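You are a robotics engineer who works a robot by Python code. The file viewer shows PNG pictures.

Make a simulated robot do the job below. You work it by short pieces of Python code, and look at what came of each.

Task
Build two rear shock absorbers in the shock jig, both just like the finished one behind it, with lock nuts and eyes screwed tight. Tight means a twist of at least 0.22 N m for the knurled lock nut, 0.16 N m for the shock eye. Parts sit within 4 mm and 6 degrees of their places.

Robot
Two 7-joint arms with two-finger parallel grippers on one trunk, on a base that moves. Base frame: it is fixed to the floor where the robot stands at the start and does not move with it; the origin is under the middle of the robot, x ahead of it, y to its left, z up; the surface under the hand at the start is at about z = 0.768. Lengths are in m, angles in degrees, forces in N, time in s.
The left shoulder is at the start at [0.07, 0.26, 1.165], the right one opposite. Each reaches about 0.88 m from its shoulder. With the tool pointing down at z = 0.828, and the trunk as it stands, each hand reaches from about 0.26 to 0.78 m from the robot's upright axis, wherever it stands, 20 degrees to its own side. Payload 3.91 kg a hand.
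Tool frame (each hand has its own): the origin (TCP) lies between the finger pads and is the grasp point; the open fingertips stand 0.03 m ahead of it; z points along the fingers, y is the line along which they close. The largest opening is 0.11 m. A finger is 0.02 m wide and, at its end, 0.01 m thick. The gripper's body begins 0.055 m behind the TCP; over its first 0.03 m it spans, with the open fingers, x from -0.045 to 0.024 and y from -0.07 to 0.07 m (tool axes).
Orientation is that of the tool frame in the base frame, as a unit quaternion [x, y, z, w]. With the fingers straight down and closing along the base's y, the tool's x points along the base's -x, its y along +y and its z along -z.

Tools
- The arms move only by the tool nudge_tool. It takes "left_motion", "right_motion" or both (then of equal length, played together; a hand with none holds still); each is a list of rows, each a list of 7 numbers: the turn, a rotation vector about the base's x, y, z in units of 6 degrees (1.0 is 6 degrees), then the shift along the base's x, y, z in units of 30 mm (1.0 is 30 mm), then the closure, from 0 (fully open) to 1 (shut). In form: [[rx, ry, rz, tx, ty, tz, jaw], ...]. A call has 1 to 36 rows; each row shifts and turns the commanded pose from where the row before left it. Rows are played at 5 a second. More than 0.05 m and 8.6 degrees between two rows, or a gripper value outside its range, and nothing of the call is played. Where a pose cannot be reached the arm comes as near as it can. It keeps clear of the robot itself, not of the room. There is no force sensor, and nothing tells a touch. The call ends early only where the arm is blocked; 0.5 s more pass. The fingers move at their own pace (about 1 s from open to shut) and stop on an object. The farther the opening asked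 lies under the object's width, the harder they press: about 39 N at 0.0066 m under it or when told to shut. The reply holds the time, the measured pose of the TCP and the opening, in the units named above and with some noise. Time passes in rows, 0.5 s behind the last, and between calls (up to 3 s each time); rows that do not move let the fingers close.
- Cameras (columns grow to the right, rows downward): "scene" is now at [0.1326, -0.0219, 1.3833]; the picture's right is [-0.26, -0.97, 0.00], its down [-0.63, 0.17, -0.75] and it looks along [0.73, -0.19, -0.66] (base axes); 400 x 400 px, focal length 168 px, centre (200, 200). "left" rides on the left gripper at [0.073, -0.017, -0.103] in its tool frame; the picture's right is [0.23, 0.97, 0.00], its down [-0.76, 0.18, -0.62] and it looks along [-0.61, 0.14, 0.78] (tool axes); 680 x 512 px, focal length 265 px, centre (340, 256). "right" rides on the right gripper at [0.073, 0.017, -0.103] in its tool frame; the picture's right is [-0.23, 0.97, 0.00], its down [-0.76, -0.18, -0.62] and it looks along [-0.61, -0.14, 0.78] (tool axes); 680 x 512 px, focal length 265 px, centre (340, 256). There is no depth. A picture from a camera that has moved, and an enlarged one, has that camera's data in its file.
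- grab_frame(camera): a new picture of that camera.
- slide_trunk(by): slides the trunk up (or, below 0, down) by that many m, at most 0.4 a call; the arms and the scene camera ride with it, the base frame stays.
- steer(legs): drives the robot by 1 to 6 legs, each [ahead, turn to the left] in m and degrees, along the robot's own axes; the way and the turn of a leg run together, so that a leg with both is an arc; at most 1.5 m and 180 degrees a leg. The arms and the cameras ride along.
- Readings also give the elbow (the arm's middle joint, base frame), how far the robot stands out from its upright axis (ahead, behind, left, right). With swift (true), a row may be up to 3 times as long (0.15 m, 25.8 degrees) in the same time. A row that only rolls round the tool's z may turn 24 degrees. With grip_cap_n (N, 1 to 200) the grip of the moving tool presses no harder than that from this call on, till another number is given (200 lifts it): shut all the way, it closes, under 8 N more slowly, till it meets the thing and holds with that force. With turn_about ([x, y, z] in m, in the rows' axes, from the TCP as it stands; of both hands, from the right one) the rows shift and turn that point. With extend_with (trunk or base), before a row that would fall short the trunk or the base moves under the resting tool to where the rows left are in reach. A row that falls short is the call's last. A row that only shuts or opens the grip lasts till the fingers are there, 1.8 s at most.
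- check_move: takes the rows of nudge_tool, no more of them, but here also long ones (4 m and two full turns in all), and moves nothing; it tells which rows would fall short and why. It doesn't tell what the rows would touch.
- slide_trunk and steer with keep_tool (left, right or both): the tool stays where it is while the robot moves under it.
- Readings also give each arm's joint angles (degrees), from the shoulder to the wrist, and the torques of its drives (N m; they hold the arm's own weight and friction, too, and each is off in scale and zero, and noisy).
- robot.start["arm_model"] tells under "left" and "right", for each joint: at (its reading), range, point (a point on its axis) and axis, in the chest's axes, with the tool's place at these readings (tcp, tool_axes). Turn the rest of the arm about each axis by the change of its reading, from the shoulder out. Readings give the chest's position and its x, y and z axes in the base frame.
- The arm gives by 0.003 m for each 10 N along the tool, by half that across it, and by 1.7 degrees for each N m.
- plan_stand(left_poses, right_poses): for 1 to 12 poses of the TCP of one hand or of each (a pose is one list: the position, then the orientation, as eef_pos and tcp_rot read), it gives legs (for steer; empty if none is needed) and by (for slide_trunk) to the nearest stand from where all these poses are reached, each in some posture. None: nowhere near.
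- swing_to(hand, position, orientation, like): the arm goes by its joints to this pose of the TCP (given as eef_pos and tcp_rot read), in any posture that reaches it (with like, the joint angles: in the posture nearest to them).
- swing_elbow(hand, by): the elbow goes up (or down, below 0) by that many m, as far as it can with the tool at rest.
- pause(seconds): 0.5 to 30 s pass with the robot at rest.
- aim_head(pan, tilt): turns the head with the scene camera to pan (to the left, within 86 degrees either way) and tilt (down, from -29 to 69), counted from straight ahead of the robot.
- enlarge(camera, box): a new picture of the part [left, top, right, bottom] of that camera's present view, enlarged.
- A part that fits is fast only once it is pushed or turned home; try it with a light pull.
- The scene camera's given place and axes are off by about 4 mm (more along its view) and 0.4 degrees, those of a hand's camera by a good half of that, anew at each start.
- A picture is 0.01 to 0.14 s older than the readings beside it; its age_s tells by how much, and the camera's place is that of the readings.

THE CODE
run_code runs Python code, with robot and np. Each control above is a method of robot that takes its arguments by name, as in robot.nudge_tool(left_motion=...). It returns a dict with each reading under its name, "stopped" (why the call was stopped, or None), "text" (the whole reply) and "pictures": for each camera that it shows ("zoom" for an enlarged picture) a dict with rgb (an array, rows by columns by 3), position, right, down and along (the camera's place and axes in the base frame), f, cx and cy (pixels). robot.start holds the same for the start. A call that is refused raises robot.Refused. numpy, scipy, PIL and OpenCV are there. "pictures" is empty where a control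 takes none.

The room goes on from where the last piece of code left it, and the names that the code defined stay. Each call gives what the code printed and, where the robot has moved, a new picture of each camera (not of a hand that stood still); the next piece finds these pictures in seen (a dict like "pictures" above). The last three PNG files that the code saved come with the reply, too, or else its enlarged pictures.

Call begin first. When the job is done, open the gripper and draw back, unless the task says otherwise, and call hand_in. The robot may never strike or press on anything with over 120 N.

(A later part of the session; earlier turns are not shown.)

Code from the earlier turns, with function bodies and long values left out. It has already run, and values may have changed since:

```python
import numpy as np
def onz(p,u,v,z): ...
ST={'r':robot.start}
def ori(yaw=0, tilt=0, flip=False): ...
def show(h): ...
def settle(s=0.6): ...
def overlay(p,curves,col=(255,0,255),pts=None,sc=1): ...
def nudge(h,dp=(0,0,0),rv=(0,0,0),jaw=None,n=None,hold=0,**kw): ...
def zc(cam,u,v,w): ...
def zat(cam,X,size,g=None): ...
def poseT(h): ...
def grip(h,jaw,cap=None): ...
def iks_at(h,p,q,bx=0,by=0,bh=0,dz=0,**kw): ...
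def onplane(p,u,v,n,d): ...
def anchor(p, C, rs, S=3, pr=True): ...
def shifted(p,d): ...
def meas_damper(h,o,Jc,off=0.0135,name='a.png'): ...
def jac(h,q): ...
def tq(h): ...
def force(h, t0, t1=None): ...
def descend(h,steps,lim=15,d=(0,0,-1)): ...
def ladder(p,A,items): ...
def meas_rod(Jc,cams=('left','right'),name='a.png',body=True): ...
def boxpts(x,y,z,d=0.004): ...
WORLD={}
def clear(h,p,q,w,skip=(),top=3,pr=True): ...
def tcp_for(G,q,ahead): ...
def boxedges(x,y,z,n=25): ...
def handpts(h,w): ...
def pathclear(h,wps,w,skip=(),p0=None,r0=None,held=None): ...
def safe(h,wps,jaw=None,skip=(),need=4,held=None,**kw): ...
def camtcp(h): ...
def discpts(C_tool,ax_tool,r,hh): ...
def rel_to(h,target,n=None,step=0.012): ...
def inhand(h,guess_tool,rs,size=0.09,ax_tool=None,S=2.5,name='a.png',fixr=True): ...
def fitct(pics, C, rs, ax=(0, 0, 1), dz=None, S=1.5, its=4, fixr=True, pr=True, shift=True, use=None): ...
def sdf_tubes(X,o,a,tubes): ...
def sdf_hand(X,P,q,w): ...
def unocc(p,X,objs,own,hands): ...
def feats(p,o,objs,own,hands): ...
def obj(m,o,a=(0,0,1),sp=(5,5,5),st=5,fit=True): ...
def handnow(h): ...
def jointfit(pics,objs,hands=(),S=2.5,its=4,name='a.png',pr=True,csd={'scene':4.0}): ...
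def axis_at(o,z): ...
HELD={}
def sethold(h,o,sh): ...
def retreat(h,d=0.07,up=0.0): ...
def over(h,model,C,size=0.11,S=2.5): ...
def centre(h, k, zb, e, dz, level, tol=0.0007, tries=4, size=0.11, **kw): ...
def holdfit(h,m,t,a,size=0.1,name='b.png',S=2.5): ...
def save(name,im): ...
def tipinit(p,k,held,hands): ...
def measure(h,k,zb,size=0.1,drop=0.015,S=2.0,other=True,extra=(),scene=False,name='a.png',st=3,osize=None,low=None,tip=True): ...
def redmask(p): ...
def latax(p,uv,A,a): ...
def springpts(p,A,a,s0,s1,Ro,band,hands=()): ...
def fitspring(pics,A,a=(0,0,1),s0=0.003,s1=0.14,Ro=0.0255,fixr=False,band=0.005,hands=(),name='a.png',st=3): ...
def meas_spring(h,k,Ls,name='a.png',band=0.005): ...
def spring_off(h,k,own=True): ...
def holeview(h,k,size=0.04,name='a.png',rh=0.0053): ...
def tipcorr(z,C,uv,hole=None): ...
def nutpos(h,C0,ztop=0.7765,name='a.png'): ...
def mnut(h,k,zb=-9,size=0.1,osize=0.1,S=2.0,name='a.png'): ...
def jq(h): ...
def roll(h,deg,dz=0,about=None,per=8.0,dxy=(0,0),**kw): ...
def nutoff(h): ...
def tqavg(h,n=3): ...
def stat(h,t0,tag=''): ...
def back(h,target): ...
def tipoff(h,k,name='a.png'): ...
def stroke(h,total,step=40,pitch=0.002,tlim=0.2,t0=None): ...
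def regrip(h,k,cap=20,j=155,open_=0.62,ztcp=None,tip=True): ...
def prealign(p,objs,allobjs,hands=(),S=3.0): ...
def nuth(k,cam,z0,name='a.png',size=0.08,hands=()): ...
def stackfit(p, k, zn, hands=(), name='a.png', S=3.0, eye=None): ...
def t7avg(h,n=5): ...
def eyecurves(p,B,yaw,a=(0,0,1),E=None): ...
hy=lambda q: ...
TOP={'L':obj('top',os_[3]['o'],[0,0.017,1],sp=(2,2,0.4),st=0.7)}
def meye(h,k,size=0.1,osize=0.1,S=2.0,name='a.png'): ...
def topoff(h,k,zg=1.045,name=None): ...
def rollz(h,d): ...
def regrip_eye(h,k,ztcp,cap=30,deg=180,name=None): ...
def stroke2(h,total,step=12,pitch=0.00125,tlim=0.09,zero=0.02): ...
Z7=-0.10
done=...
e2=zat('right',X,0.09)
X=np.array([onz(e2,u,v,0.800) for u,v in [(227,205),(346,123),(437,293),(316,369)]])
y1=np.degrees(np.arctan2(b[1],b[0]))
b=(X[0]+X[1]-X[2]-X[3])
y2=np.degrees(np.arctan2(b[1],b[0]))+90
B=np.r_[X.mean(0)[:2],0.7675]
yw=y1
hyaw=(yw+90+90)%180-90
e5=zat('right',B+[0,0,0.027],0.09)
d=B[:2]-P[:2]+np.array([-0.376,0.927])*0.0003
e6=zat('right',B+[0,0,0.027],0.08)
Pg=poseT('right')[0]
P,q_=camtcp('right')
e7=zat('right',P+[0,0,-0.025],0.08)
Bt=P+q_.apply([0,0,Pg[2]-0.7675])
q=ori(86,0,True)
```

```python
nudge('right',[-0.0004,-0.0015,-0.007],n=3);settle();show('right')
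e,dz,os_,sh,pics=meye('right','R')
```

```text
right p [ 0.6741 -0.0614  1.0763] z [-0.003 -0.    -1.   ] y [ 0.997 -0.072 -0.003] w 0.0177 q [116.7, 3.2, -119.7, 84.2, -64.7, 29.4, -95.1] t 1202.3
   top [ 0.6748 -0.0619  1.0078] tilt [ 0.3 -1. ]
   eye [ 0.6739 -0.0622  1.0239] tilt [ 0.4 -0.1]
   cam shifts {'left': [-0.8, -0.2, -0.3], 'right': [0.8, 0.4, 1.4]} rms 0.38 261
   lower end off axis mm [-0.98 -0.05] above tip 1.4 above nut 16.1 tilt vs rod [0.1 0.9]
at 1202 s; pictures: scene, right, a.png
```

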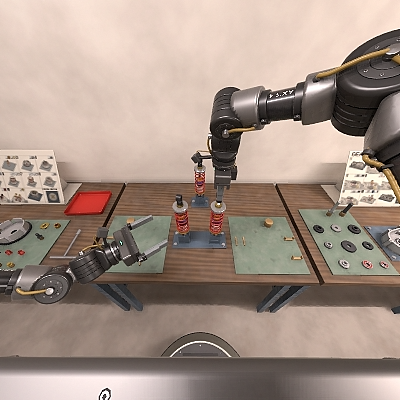

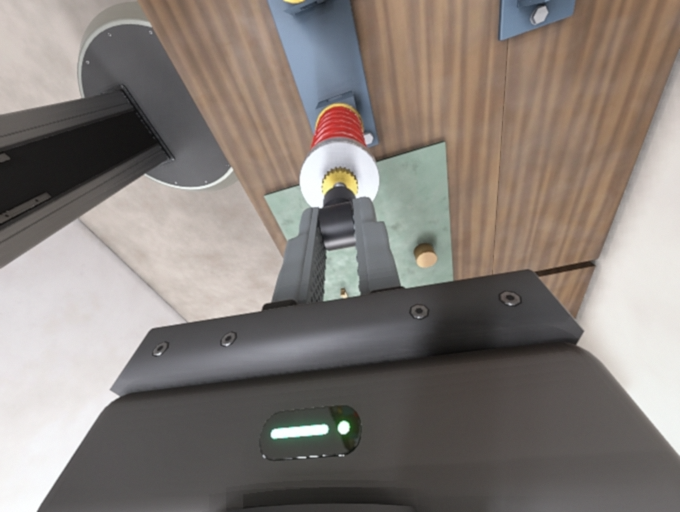

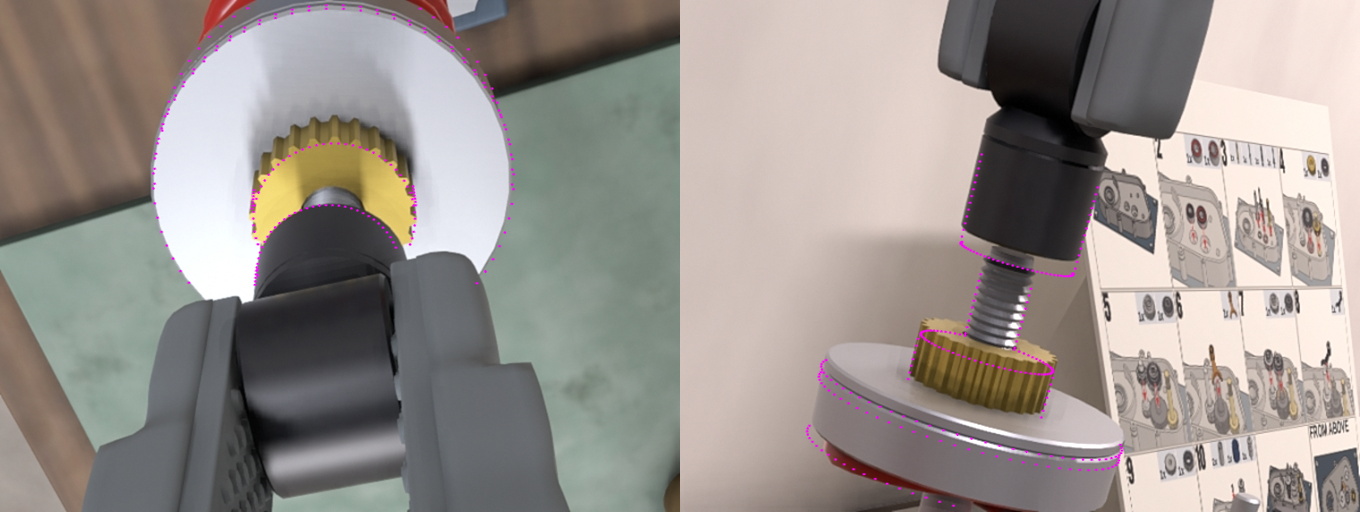

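```python
e,dz,os_,sh,pics=meye('right','R',S=3.5)
e,dz,os_,sh,pics=meye('right','R',S=3.5)
```

```text
top [ 0.6749 -0.0622  1.0082] tilt [ 0.1 -0.5]
   eye [ 0.6746 -0.0623  1.0237] tilt [0.5 0.2]
   cam shifts {'left': [-1.2, 0.5, -1.7], 'right': [1.0, -0.2, 0.7]} rms 0.37 342
   lower end off axis mm [-0.37 -0.03] above tip 0.8 above nut 15.5 tilt vs rod [0.4 0.7]
   top [ 0.6749 -0.0621  1.0082] tilt [ 0.1 -0.5]
   eye [ 0.6745 -0.0622  1.0239] tilt [0.5 0.4]
   cam shifts {'left': [-1.2, 0.4, -1.7], 'right': [1.0, -0.2, 0.7]} rms 0.37 354
   lower end off axis mm [-0.43  0.04] above tip 1.0 above nut 15.7 tilt vs rod [0.4 0.9]
at 1202 s; pictures: a.png
```

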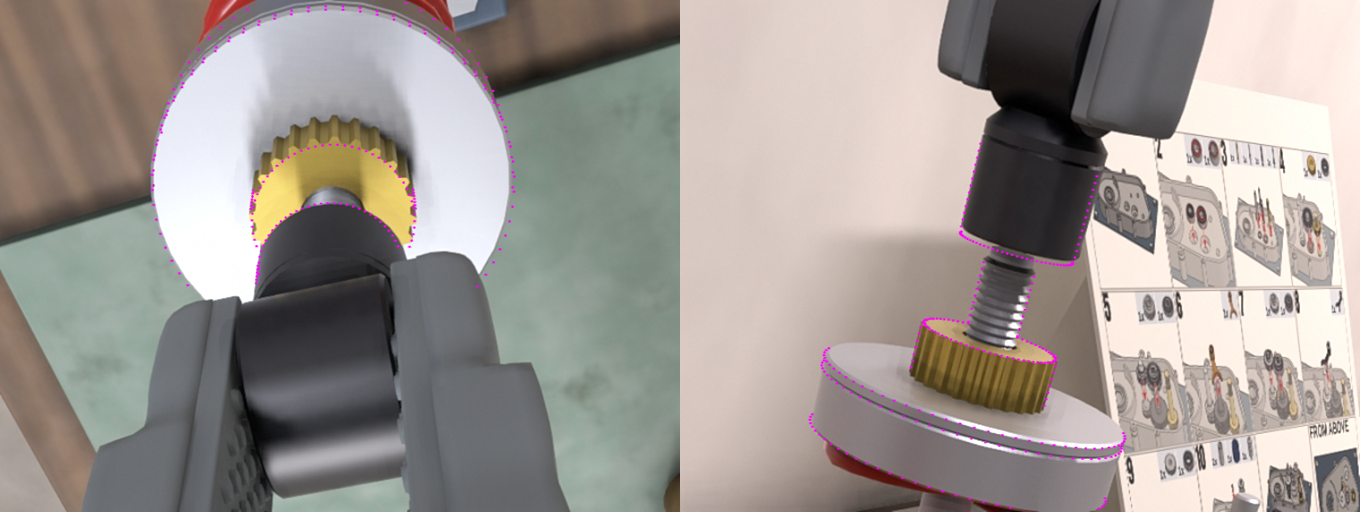

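```python
nudge('right',[0.0004,0,-0.002],n=1)
t00=tq('right')
descend('right',[0.0015]*4,lim=4.5)
e,dz,os_,sh,pics=meye('right','R',S=3.5);show('right')
```

```text
cmd 1.5 moved [-0.4  1.3 -1. ] z 1.0734 F [0. 0. 0.] w 0.0177
 cmd 3.0 moved [-0.7  0.  -2.4] z 1.0720 F [-0.8 -0.2  0.1] w 0.0177
 cmd 4.5 moved [-0.2  0.9 -2.9] z 1.0715 F [-1.   1.5 -0.8] w 0.0177
 cmd 6.0 moved [-1.  -0.7 -6.5] z 1.0679 F [ 0.1  1.3 -0.8] w 0.0177
   top [ 0.6752 -0.0635  1.0081] tilt [ 0.1 -0.6]
   eye [ 0.6749 -0.0638  1.0149] tilt [0.2 0.1]
   cam shifts {'left': [-1.2, 0.5, -1.7], 'right': [1.0, 0.1, 1.2]} rms 0.37 329
   lower end off axis mm [-0.37 -0.19] above tip -7.9 above nut 6.8 tilt vs rod [0.1 0.7]
right p [ 0.6748 -0.0625  1.0679] z [-0.002  0.    -1.   ] y [ 0.997 -0.072 -0.002] w 0.0177 q [115.9, 3.3, -120.0, 84.2, -64.3, 28.6, -95.0] t 1204.9
at 1205 s; pictures: scene, right, a.png
```

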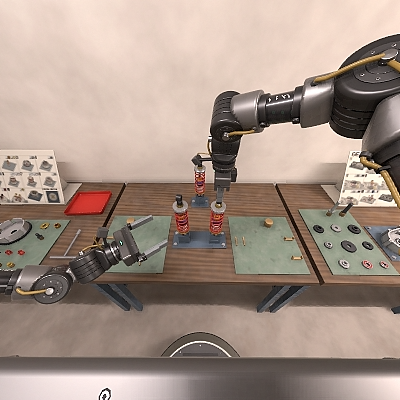

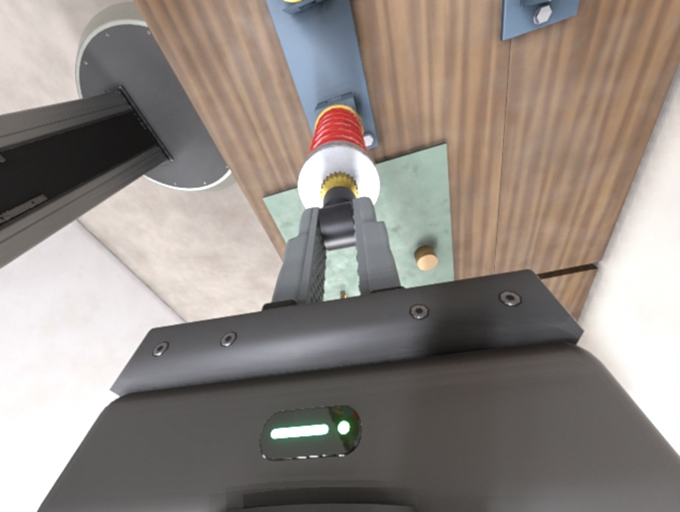

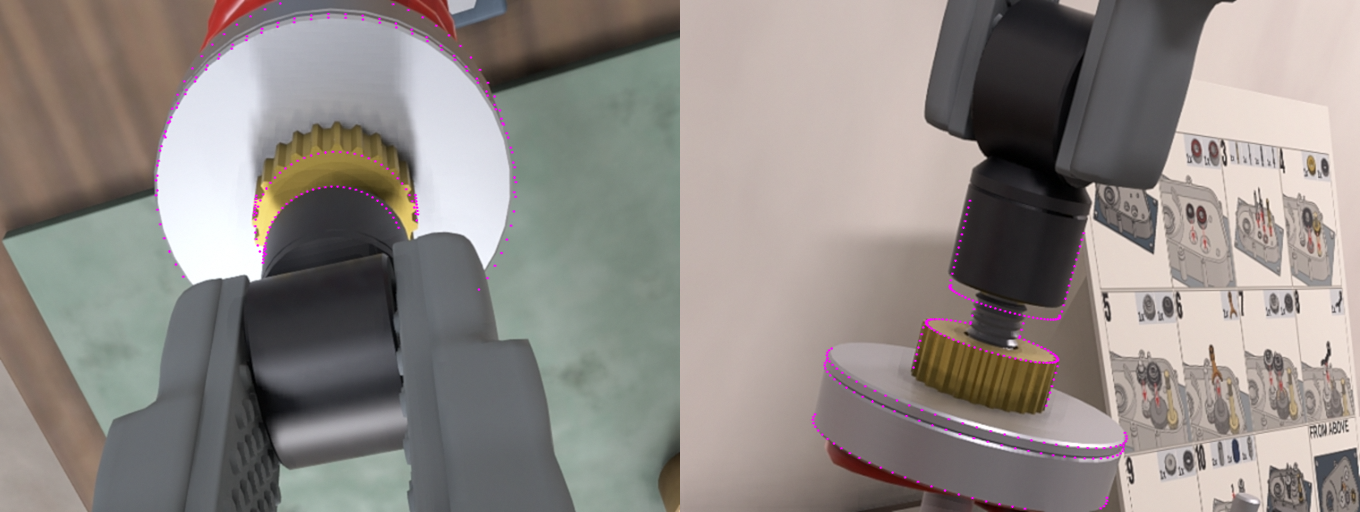

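```python
nudge('right',[0.0003,0.004,-0.0005],n=3);settle(0.5)
t00=tq('right');show('right')
descend('right',[0.0012]*6,lim=4.5)
TOP['R']['o'][:2]=[0.675,-0.059];TOP['R']['a']=np.array([0,0,1.])
HELD['right']['t']=np.array([0,0.0005,0.0505])
e,dz,os_,sh,pics=meye('right','R',S=3.5);show('right');y0=hy(poseT('right')[1]);print(y0)
```

```text
right p [ 0.6755 -0.0571  1.0686] z [-0.002 -0.001 -1.   ] y [ 0.997 -0.071 -0.002] w 0.0177 q [115.8, 2.5, -119.9, 83.4, -64.4, 28.9, -94.9] t 1206.2
 cmd 1.2 moved [ 0.2 -0.6 -1.5] z 1.0671 F [0. 0. 0.] w 0.0177
 cmd 2.4 moved [-0.2 -0.6 -1.6] z 1.0670 F [3.6 3.1 2. ] w 0.0177
   top [ 0.6755 -0.0595  1.0083] tilt [0.4 0.2]
   eye [ 0.6753 -0.0583  1.0146] tilt [-0.2  0.7]
   cam shifts {'left': [-1.5, 0.0, -1.7], 'right': [1.3, 0.2, 0.6]} rms 0.37 370
   lower end off axis mm [-0.17  1.16] above tip -8.4 above nut 6.3 tilt vs rod [-0.6  0.5]
right p [ 0.6753 -0.0577  1.067 ] z [-0.003 -0.001 -1.   ] y [ 0.997 -0.071 -0.003] w 0.0177 q [115.6, 2.6, -120.0, 83.4, -64.3, 28.7, -95.0] t 1207.2
-4.078557656623482
at 1207 s; pictures: scene, right, a.png
```

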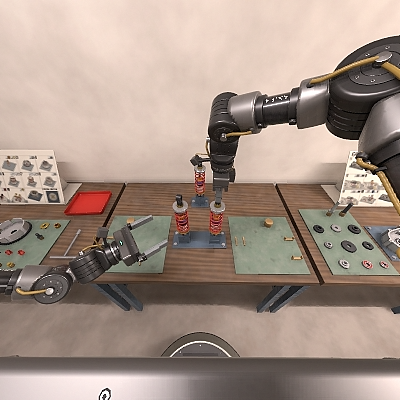

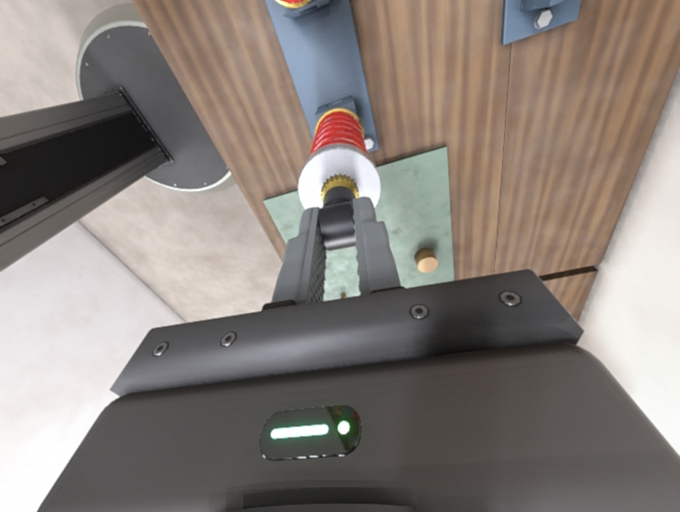

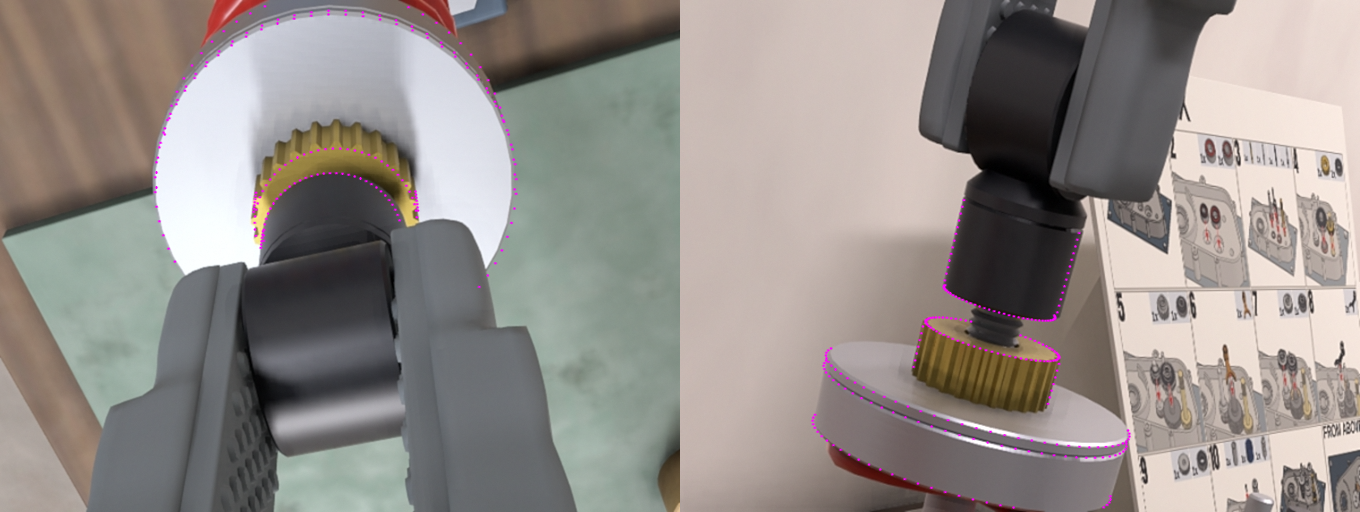

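```python
for i in range(5):
    nudge('right',[0,0,-0.0012],n=1);w=stat('right',t00)
    if w[2]<-3.5: break
e,dz,os_,sh,pics=meye('right','R',S=3.5,name=None);y0=hy(poseT('right')[1]);print(y0)
assert dz<0.0062
done=stroke('right',230,step=46,pitch=0.00125,t0=t00,tlim=0.3);TOT=done
e,dz,os_,sh,pics=meye('right','R',S=3.5);show('right')
```

```text
j7 -94.9 P [ 0.6749 -0.0575  1.067 ] F [ 0.6  0.3 -2.7] t7 -0.14 w 0.0177 
 j7 -94.9 P [ 0.6749 -0.0574  1.067 ] F [ 0.3  1.4 -6.7] t7 -0.08 w 0.0177 
   top [ 0.6751 -0.0593  1.0083] tilt [0.3 0.2]
   eye [ 0.675  -0.0581  1.0147] tilt [-0.3  0.6]
   cam shifts {'left': [-1.4, 0.0, -1.8], 'right': [1.3, 0.1, 0.5]} rms 0.38 368
   lower end off axis mm [-0.19  1.21] above tip -8.4 above nut 6.3 tilt vs rod [-0.6  0.4]
-4.101757783377162
Traceback (most recent call last):
  File "code193", line 5, in <module>
    assert dz<0.0062
           ^^^^^^^^^
AssertionError
at 1208 s; pictures: scene, 3579_zoom.png, 3581_zoom.png
```

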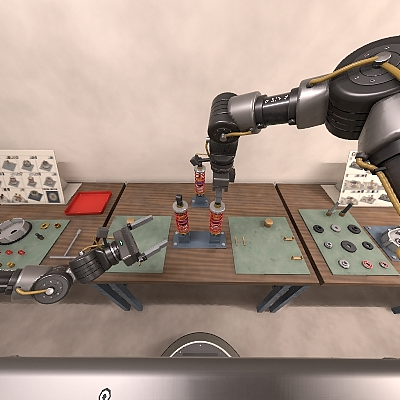

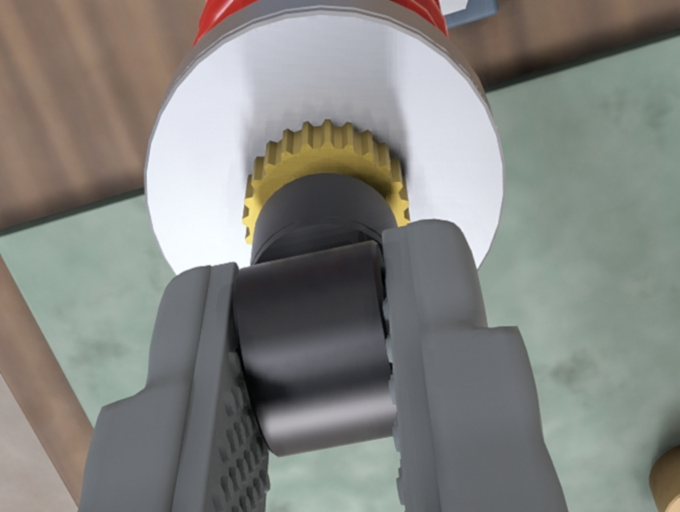

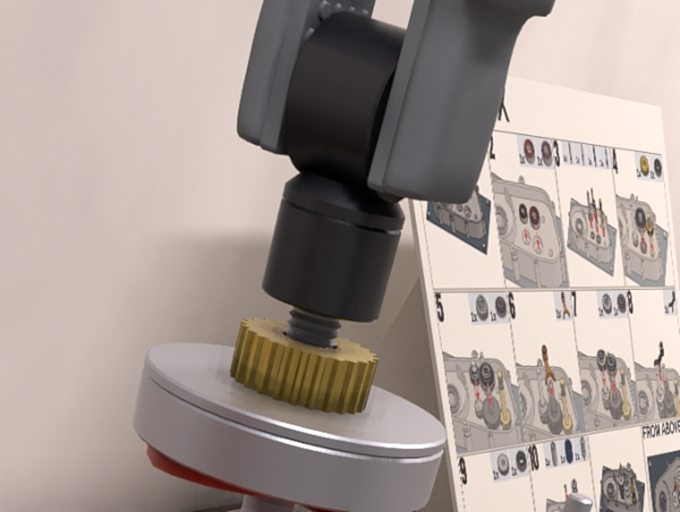

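```python
done=stroke('right',230,step=46,pitch=0.00125,t0=t00,tlim=0.3);TOT=done
e,dz,os_,sh,pics=meye('right','R',S=3.5);show('right')
```

```text
46 j7 -51.3 P [ 0.6745 -0.0573  1.0659] F [-2.1  0.4 -5.4] t7 -0.15 w 0.0177 
92 j7 -5.5 P [ 0.6758 -0.0578  1.0656] F [-3.   0.5 -6. ] t7 -0.01 w 0.0177 
138 j7 40.5 P [ 0.6743 -0.0575  1.0651] F [-2.4  2.3 -6.1] t7 -0.14 w 0.0177 
184 j7 85.7 P [ 0.6742 -0.0584  1.0649] F [-2.4  1.  -5.1] t7 -0.12 w 0.0177 
230 j7 131.8 P [ 0.675  -0.0576  1.0658] F [-2.7  1.3 -1.4] t7 -0.07 w 0.0177 
   top [ 0.6753 -0.0572  1.0083] tilt [0.2 0.1]
   eye [ 0.6752 -0.0577  1.0136] tilt [0.3 1.1]
   cam shifts {'left': [-0.1, 0.9, -1.9], 'right': [-0.1, -1.1, 0.9]} rms 0.37 369
   lower end off axis mm [-0.15 -0.54] above tip -9.4 above nut 5.3 tilt vs rod [0.1 1. ]
right p [ 0.675  -0.0576  1.0658] z [ 0.003 -0.005 -1.   ] y [-0.588  0.809 -0.005] w 0.0177 q [111.5, 4.2, -112.2, 82.2, -72.7, 23.8, 131.8] t 1216.0
at 1216 s; pictures: scene, right, a.png
```

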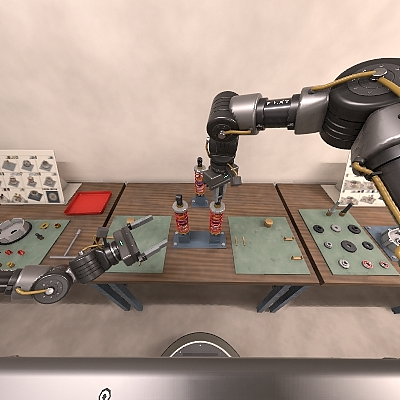

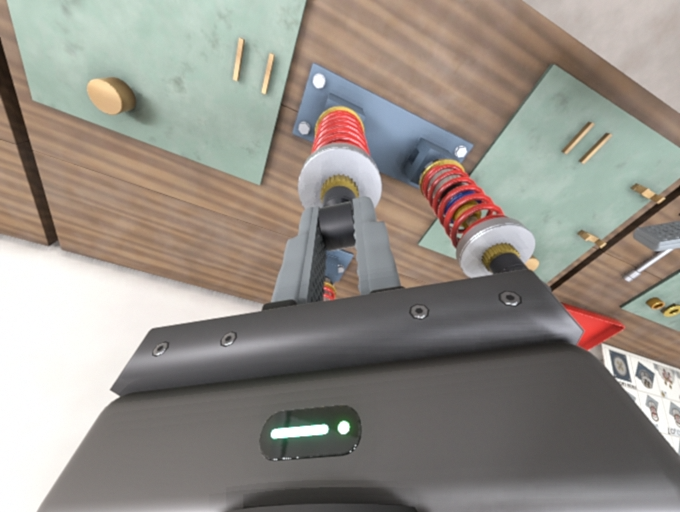

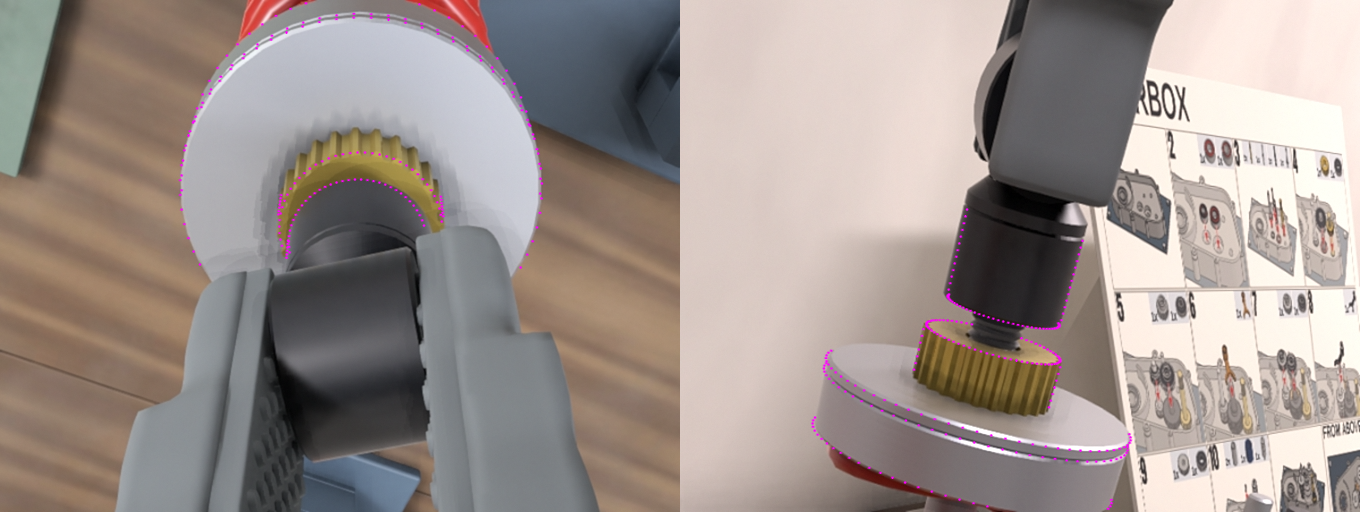

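```python
zt=1.0648
for i in range(5):
    t00=regrip_eye('right','R',zt,name='b.png');zt-=0.000625
    done=stroke2('right',180,step=45,tlim=0.22,zero=Z7);TOT+=done
    e,dz,os_,sh,pics=meye('right','R',S=3.5)
    if done<179: break
show('right');print(TOT)
```

```text
width 0.0607
  top [ 0.6731 -0.0589] TCP [ 0.6746 -0.0575  1.0647] off mm [-2.  -1.4]
  width 0.0178
 j7 -38.8 P [ 0.6738 -0.0581  1.0645] F [-1.6 -0.4 -1.7] t7 -0.04 w 0.0178 
  turned 180 torques [-0.03, 0.02, -0.11, -0.04] yaw of y 126.1 j7 131.8 [ 0.6753 -0.0592  1.0648] 
   top [ 0.6744 -0.0594  1.0083] tilt [-0.1 -0.2]
   eye [ 0.6743 -0.0601  1.0129] tilt [0.1 0.8]
   cam shifts {'left': [-0.5, 0.8, -1.9], 'right': [0.3, -0.4, 0.7]} rms 0.36 376
   lower end off axis mm [-0.15 -0.64] above tip -10.1 above nut 4.6 tilt vs rod [0.2 1.1]
  width 0.0608
  top [ 0.6741 -0.0611] TCP [ 0.6744 -0.0588  1.0643] off mm [-0.6 -3.1]
  width 0.0177
 j7 -39.7 P [ 0.6742 -0.0609  1.0636] F [ 1.7  0.8 -1.3] t7 -0.10 w 0.0177 
  turned 180 torques [0.0, 0.03, 0.0, 0.01] yaw of y 125.7 j7 132.5 [ 0.6749 -0.0587  1.0633] 
   top [ 0.6748 -0.0588  1.0083] tilt [ 0.2 -0.3]
   eye [ 0.6755 -0.0591  1.01  ] tilt [-0.4  0.2]
   cam shifts {'left': [-0.7, 0.6, -1.8], 'right': [0.3, -0.9, 0.8]} rms 0.38 336
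   lower end off axis mm [ 0.66 -0.29] above tip -13.0 above nut 1.7 tilt vs rod [-0.6  0.5]
  width 0.0605
  top [ 0.6733 -0.0586] TCP [ 0.6746 -0.0581  1.0655] off mm [-1.8 -0.5]
  width 0.0179
 j7 -39.3 P [ 0.6741 -0.0595  1.0626] F [ 1.4 -0.1 -0.5] t7 -0.07 w 0.0179 
  turned 180 torques [0.07, 0.03, 0.04, 0.0] yaw of y 126.0 j7 132.2 [ 0.6748 -0.0588  1.0625] 
   top [ 0.674  -0.0585  1.008 ] tilt [ 0.1 -0.9]
   eye [ 0.6739 -0.059   1.0117] tilt [-0.5  0.4]
   cam shifts {'left': [-0.3, 0.3, -0.4], 'right': [0.2, -0.1, 0.5]} rms 0.35 270
   lower end off axis mm [-0.09 -0.4 ] above tip -11.0 above nut 3.7 tilt vs rod [-0.6  1.3]
  width 0.0605
  top [ 0.6741 -0.0611] TCP [ 0.6745 -0.0578  1.0624] off mm [-0.7 -3.8]
  width 0.0178
 j7 -40.1 P [ 0.6741 -0.0619  1.063 ] F [ 2.3 -0.7  0.2] t7 -0.05 w 0.0178 
  turned 180 torques [-0.05, 0.02, -0.01, 0.0] yaw of y 125.7 j7 132.5 [ 0.6759 -0.0584  1.0623] 
   top [ 0.6751 -0.0587  1.0083] tilt [ 0.  -0.2]
   eye [ 0.6758 -0.0591  1.0093] tilt [-0.2  0.2]
   cam shifts {'left': [-0.3, 0.7, -2.1], 'right': [-0.0, -0.9, 1.2]} rms 0.38 333
   lower end off axis mm [ 0.65 -0.39] above tip -13.7 above nut 1.0 tilt vs rod [-0.2  0.4]
  width 0.0607
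  top [ 0.6738 -0.0584] TCP [ 0.6737 -0.0569  1.0633] off mm [-0.1 -1.5]
  width 0.0181
 j7 -39.7 P [ 0.674  -0.0599  1.063 ] F [-1.4 -0.6 -0.3] t7 -0.18 w 0.0181 
  turned 180 torques [0.06, -0.06, 0.07, -0.11] yaw of y 126.0 j7 132.0 [ 0.6756 -0.059   1.063 ] 
   top [ 0.6751 -0.0595  1.0084] tilt [-0.1 -0.2]
   eye [ 0.675  -0.06    1.0104] tilt [0.1 0.1]
   cam shifts {'left': [-0.1, 0.8, -1.9], 'right': [-0.0, -0.3, 0.5]} rms 0.35 348
   lower end off axis mm [-0.08 -0.57] above tip -12.7 above nut 2.0 tilt vs rod [0.2 0.3]
right p [ 0.6756 -0.059   1.063 ] z [ 0.006  0.004 -1.   ] y [-0.587  0.809 -0.   ] w 0.0181 q [111.2, 4.6, -112.3, 82.5, -72.1, 23.3, 132.0] t 1295.0
1130
at 1295 s; pictures: scene, right, b.png, a.png
```

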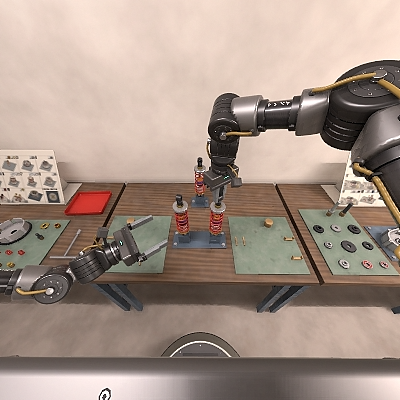

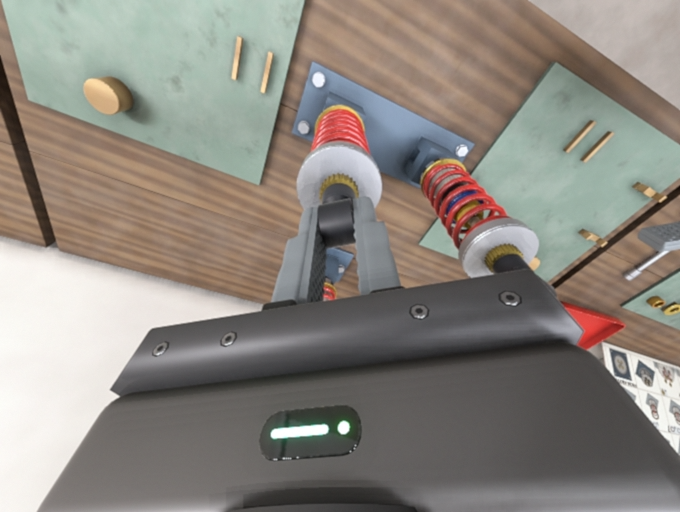

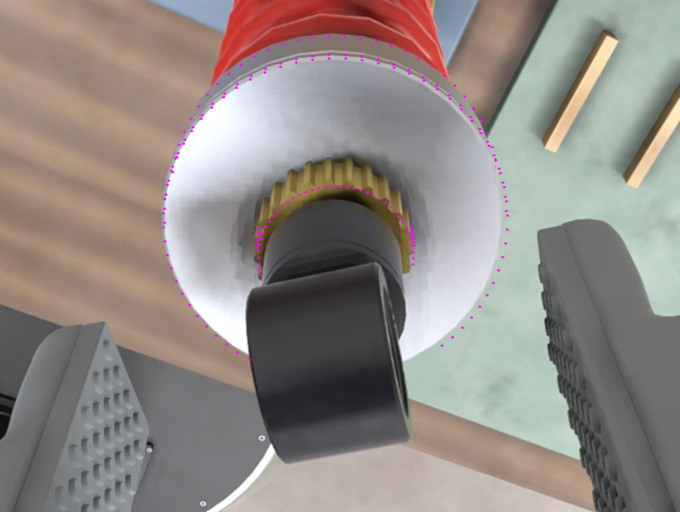

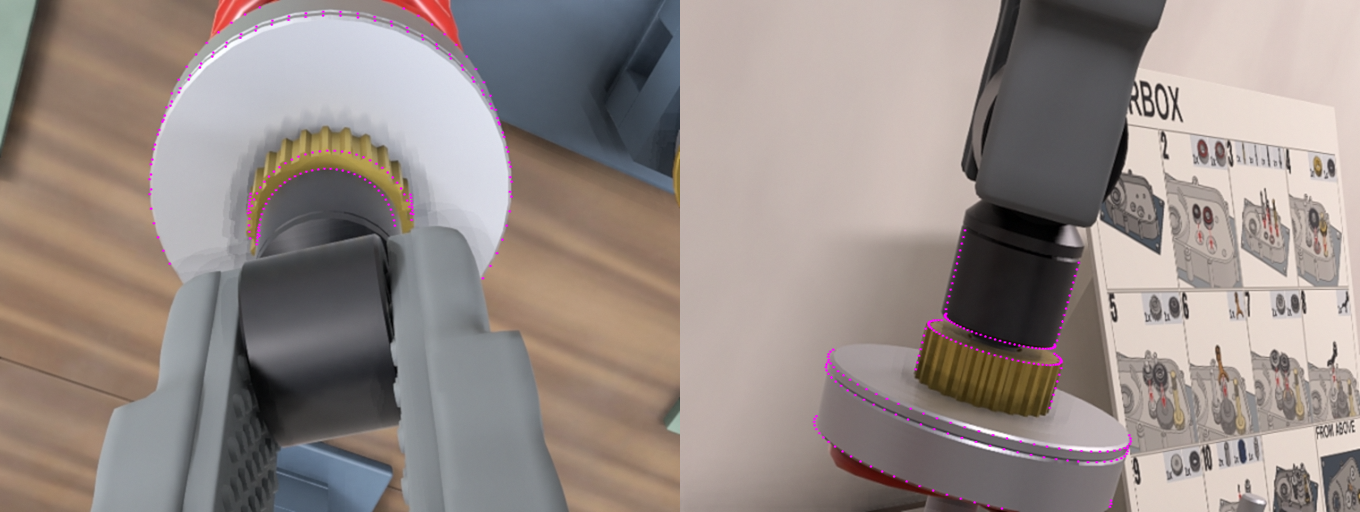

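```python
t00=regrip_eye('right','R',zt,name='b.png');zt-=0.000625
done=stroke2('right',180,step=20,tlim=0.22,zero=Z7);TOT+=done
if done>179:
    t00=regrip_eye('right','R',zt,name='b.png')
    Z7e=t7avg('right',8)[0];print('zero',Z7e)
    done=stroke2('right',70,step=14,tlim=0.22,zero=Z7);TOT+=done
    for i in range(12):
        roll('right',-5);TOT+=5;a0=tq('right')[6]-Z7;m=t7avg('right',3)[0]-Z7
        print(TOT,'yaw %.1f first %.2f avg %.2f w %.4f'%((hy(poseT('right')[1])+90)%180-90,a0,m,ST['r']['right_grip_width']),poseT('right')[0])
        if m>0.2: break
e,dz,os_,sh,pics=meye('right','R',S=3.5)
```

```text
width 0.0605
  top [ 0.6731 -0.0605] TCP [ 0.6749 -0.0585  1.0626] off mm [-2.3 -2.4]
  width 0.018
 j7 -39.9 P [ 0.6738 -0.0611  1.061 ] F [ 0.  -1.4  0.8] t7 -0.16 w 0.018 
  turned 180 torques [0.03, 0.08, 0.06, 0.07, -0.01, 0.04, 0.06, 0.0, -0.07] yaw of y 125.8 j7 133.1 [ 0.6752 -0.0582  1.0612] 
  width 0.0609
  top [ 0.674  -0.0618] TCP [ 0.675  -0.0582  1.0632] off mm [-1.2 -4.1]
  width 0.018
 j7 -39.0 P [ 0.6735 -0.0603  1.0601] F [-1.7 -0.6 -1.5] t7 -0.07 w 0.018 
zero -0.09875
  turned 70 torques [0.0, -0.05, 0.0, 0.15, 0.07] yaw of y -124.3 j7 23.6 [ 0.6752 -0.0593  1.0594] 
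1385 yaw 50.9 first 0.12 avg -0.05 w 0.0180 [ 0.6746 -0.0591  1.0601]
1390 yaw 45.7 first 0.00 avg -0.07 w 0.0180 [ 0.675  -0.0601  1.0595]
1395 yaw 40.7 first 0.09 avg 0.03 w 0.0180 [ 0.675  -0.0593  1.0601]
1400 yaw 35.3 first 0.00 avg 0.02 w 0.0180 [ 0.6743 -0.0591  1.0596]
1405 yaw 30.7 first -0.10 avg 0.05 w 0.0180 [ 0.6744 -0.0591  1.0601]
1410 yaw 25.6 first 0.11 avg 0.09 w 0.0180 [ 0.6753 -0.0598  1.0592]
1415 yaw 20.7 first 0.17 avg 0.04 w 0.0180 [ 0.6751 -0.0602  1.0594]
1420 yaw 15.9 first 0.18 avg 0.02 w 0.0180 [ 0.6739 -0.0604  1.0591]
1425 yaw 11.0 first 0.22 avg 0.08 w 0.0180 [ 0.6742 -0.0599  1.0588]
1430 yaw 6.1 first 0.26 avg 0.22 w 0.0180 [ 0.6752 -0.0595  1.0591]
   top [ 0.6751 -0.0591  1.0082] tilt [-0.  -0.3]
   eye [ 0.6753 -0.0604  1.0089] tilt [ 0.3 -0.2]
   cam shifts {'left': [-0.3, 0.8, -2.2], 'right': [0.0, -1.0, 1.3]} rms 0.38 336
   lower end off axis mm [ 0.22 -1.31] above tip -14.0 above nut 0.7 tilt vs rod [0.4 0.1]
at 1353 s; pictures: scene, right, b.png, a.png
```

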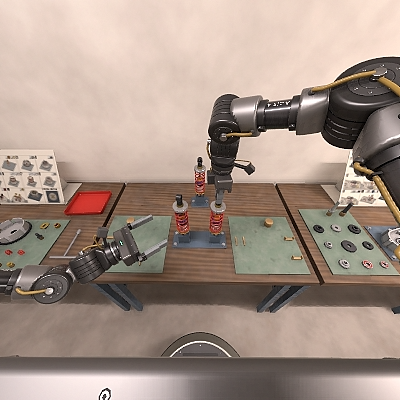

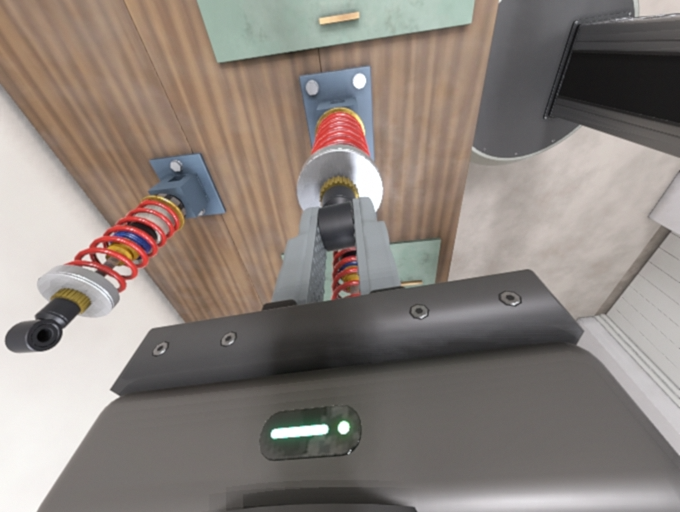

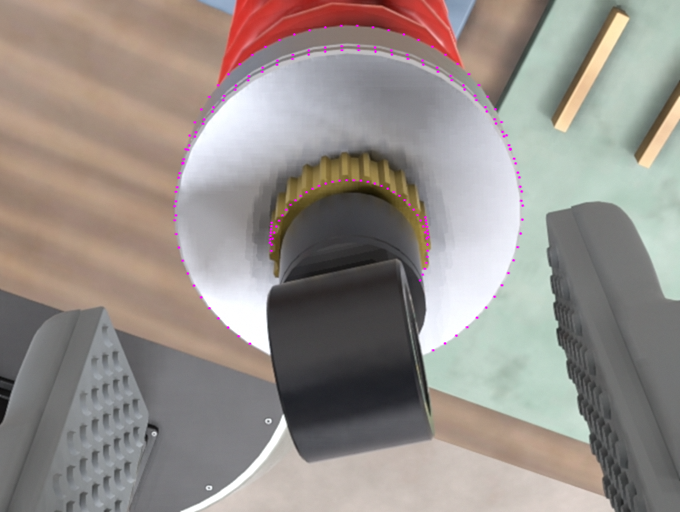

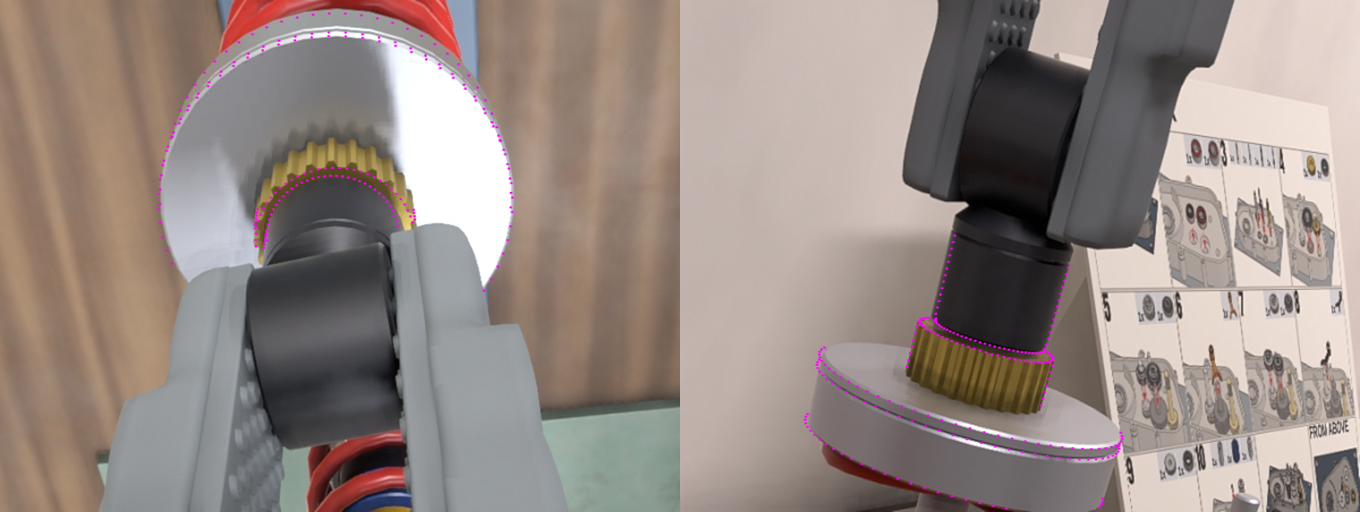

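```python
for i in range(3):
    roll('right',-2.5);TOT+=2.5;a0=tq('right')[6]-Z7;m=t7avg('right',8)[0]-Z7;y=(hy(poseT('right')[1])+90)%180-90
    print(TOT,'yaw %.1f first %.2f avg %.2f w %.4f'%(y,a0,m,ST['r']['right_grip_width']),poseT('right')[0])
    if m>0.33: break
```

```text
1432.5 yaw 3.7 first 0.32 avg 0.23 w 0.0180 [ 0.6752 -0.0592  1.0593]
1435.0 yaw 1.1 first 0.34 avg 0.26 w 0.0180 [ 0.6744 -0.0601  1.0593]
1437.5 yaw -0.9 first 0.28 avg 0.31 w 0.0180 [ 0.6744 -0.0602  1.0589]
at 1367 s; pictures: scene, right
```

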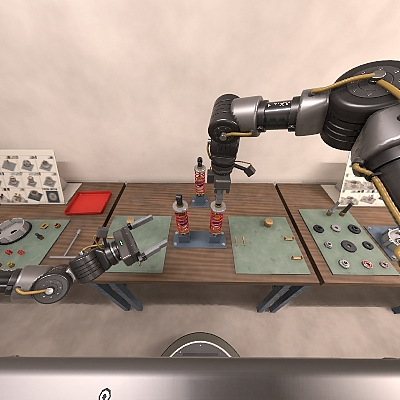

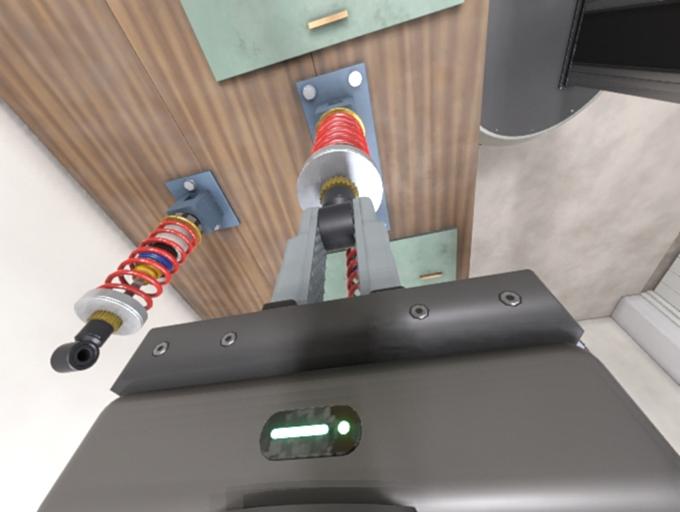

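```python
roll('right',1.5,dxy=(0.0006,0.002));grip('right',0.45);settle(0.5)
nudge('right',[0,0,0.045],n=3);settle(1.5)
d=topoff('right','R')
p1=zat('right',axis_at(TOP['R'],1.035),0.08)
Bx=axis_at(TOP['R'],1.008)
r2=zat('left',axis_at(TOP['R'],1.02),0.08)
save('a.png',np.hstack([overlay(p1,eyecurves(p1,Bx,0,a=TOP['R']['a'])[:4]),r2['rgb']]))
WORLD['damR'].append((.675,-.059,.016,1.055))
save('b.png',zat('scene',[0.70,0.012,0.94],0.36)['rgb'])
```

```text
width 0.0604
  top [ 0.6742 -0.0564] TCP [ 0.6736 -0.0574  1.1045] off mm [0.6 1.4]
at 1372 s; pictures: scene, right, a.png, b.png
```

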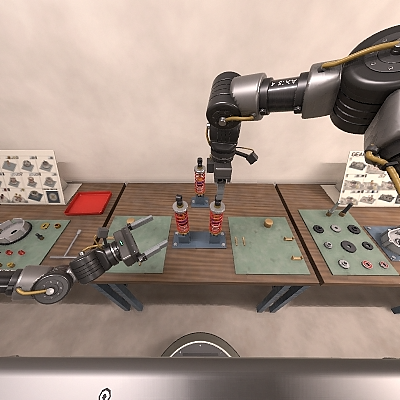

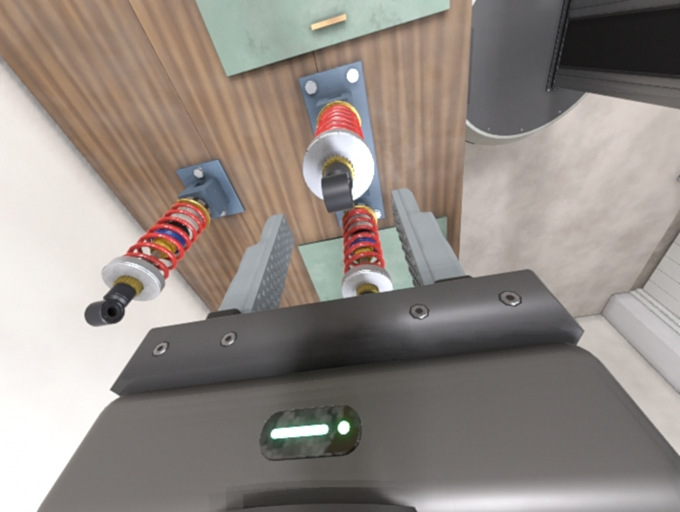

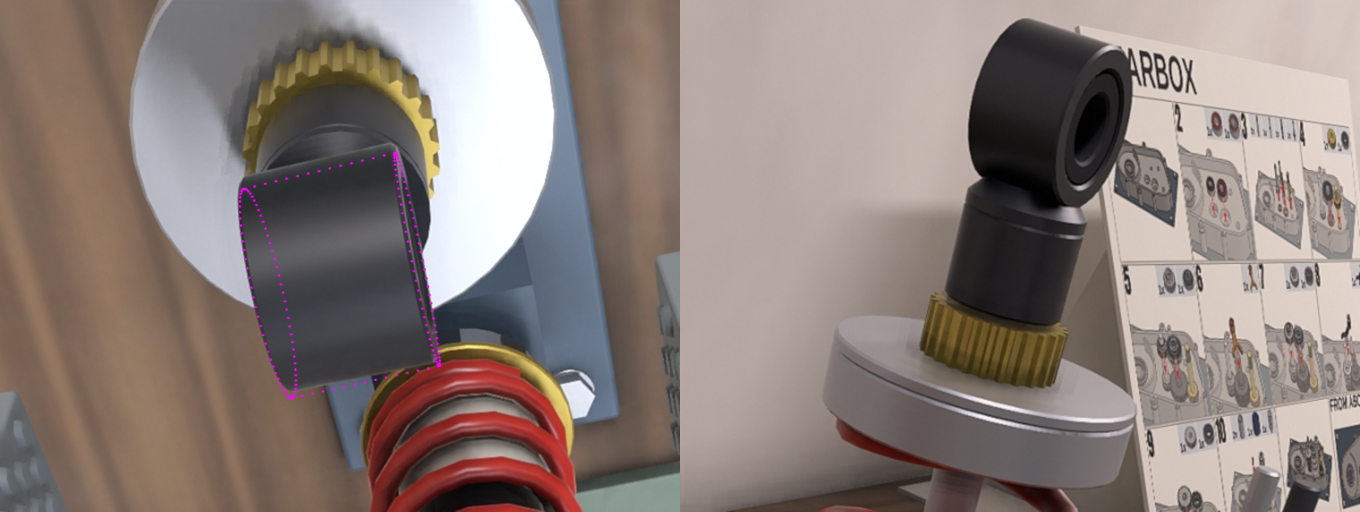

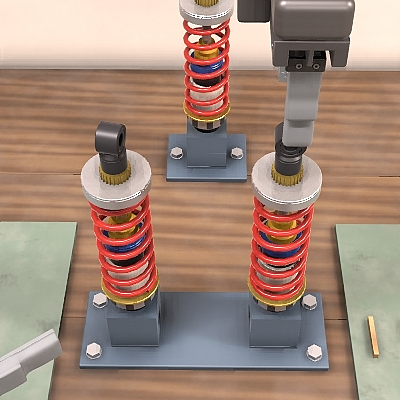

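```python
p0,_=poseT('right')
back('right',-12)
safe('right',[(p0+[0,0,0.02],None),([0.60,-0.17,1.12],ori(30,25,True)),([0.55,-0.16,1.05],ori(55,70,True)),([0.55,-0.14,1.01],ori(55,90,True))],jaw=0.0)
q=ori(-13,0,True)
safe('left',[([0.55,0.18,1.05],ori(-55,70,True)),([0.60,0.19,1.125],ori(-30,25,True)),([0.675,0.0825,1.125],q),([0.675,0.0825,1.10],q)],jaw=0.45);settle()
d=topoff('left','L',name='b.png')
p1=zat('left',axis_at(TOP['L'],1.035),0.08)
Bx=axis_at(TOP['L'],1.008)
nutref=zat('right',axis_at(TOP['L'],1.00),0.07)
save('a.png',np.hstack([overlay(p1,eyecurves(p1,Bx,77,a=TOP['L']['a'])[:4]),nutref['rgb']]))
```

```text
clear [(43.7, 'fing', 'damR'), (66.4, 'fing', 'damL'), (172.8, 'body', 'damR')]
  err mm [-0.6 -0.8 -0. ] deg [ 0.23 -0.04 -0.11]
right p [ 0.5494 -0.1408  1.01  ] z [0.575 0.818 0.004] y [ 0.818 -0.575 -0.002] w 0.1095 q [57.3, 58.1, -113.2, 129.7, 38.8, -4.6, -134.6] t 1378.0
  clear [(21.0, 'fing', 'damL'), (173.8, 'body', 'damL'), (209.5, 'body', 'mat')]
  err mm [-0.2 -1.  -0.9] deg [ 0.33  0.21 -0.38]
left p [0.6748 0.0815 1.0991] z [-0.004  0.006 -1.   ] y [-0.231 -0.973 -0.005] w 0.0611 q [121.6, 2.9, -124.3, 85.5, -60.5, 33.9, -22.0] t 1382.4
  top [0.6758 0.0837] TCP [0.6746 0.0815 1.0994] off mm [1.3 2.2]
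at 1383 s; pictures: scene, right, left, b.png, a.png
```

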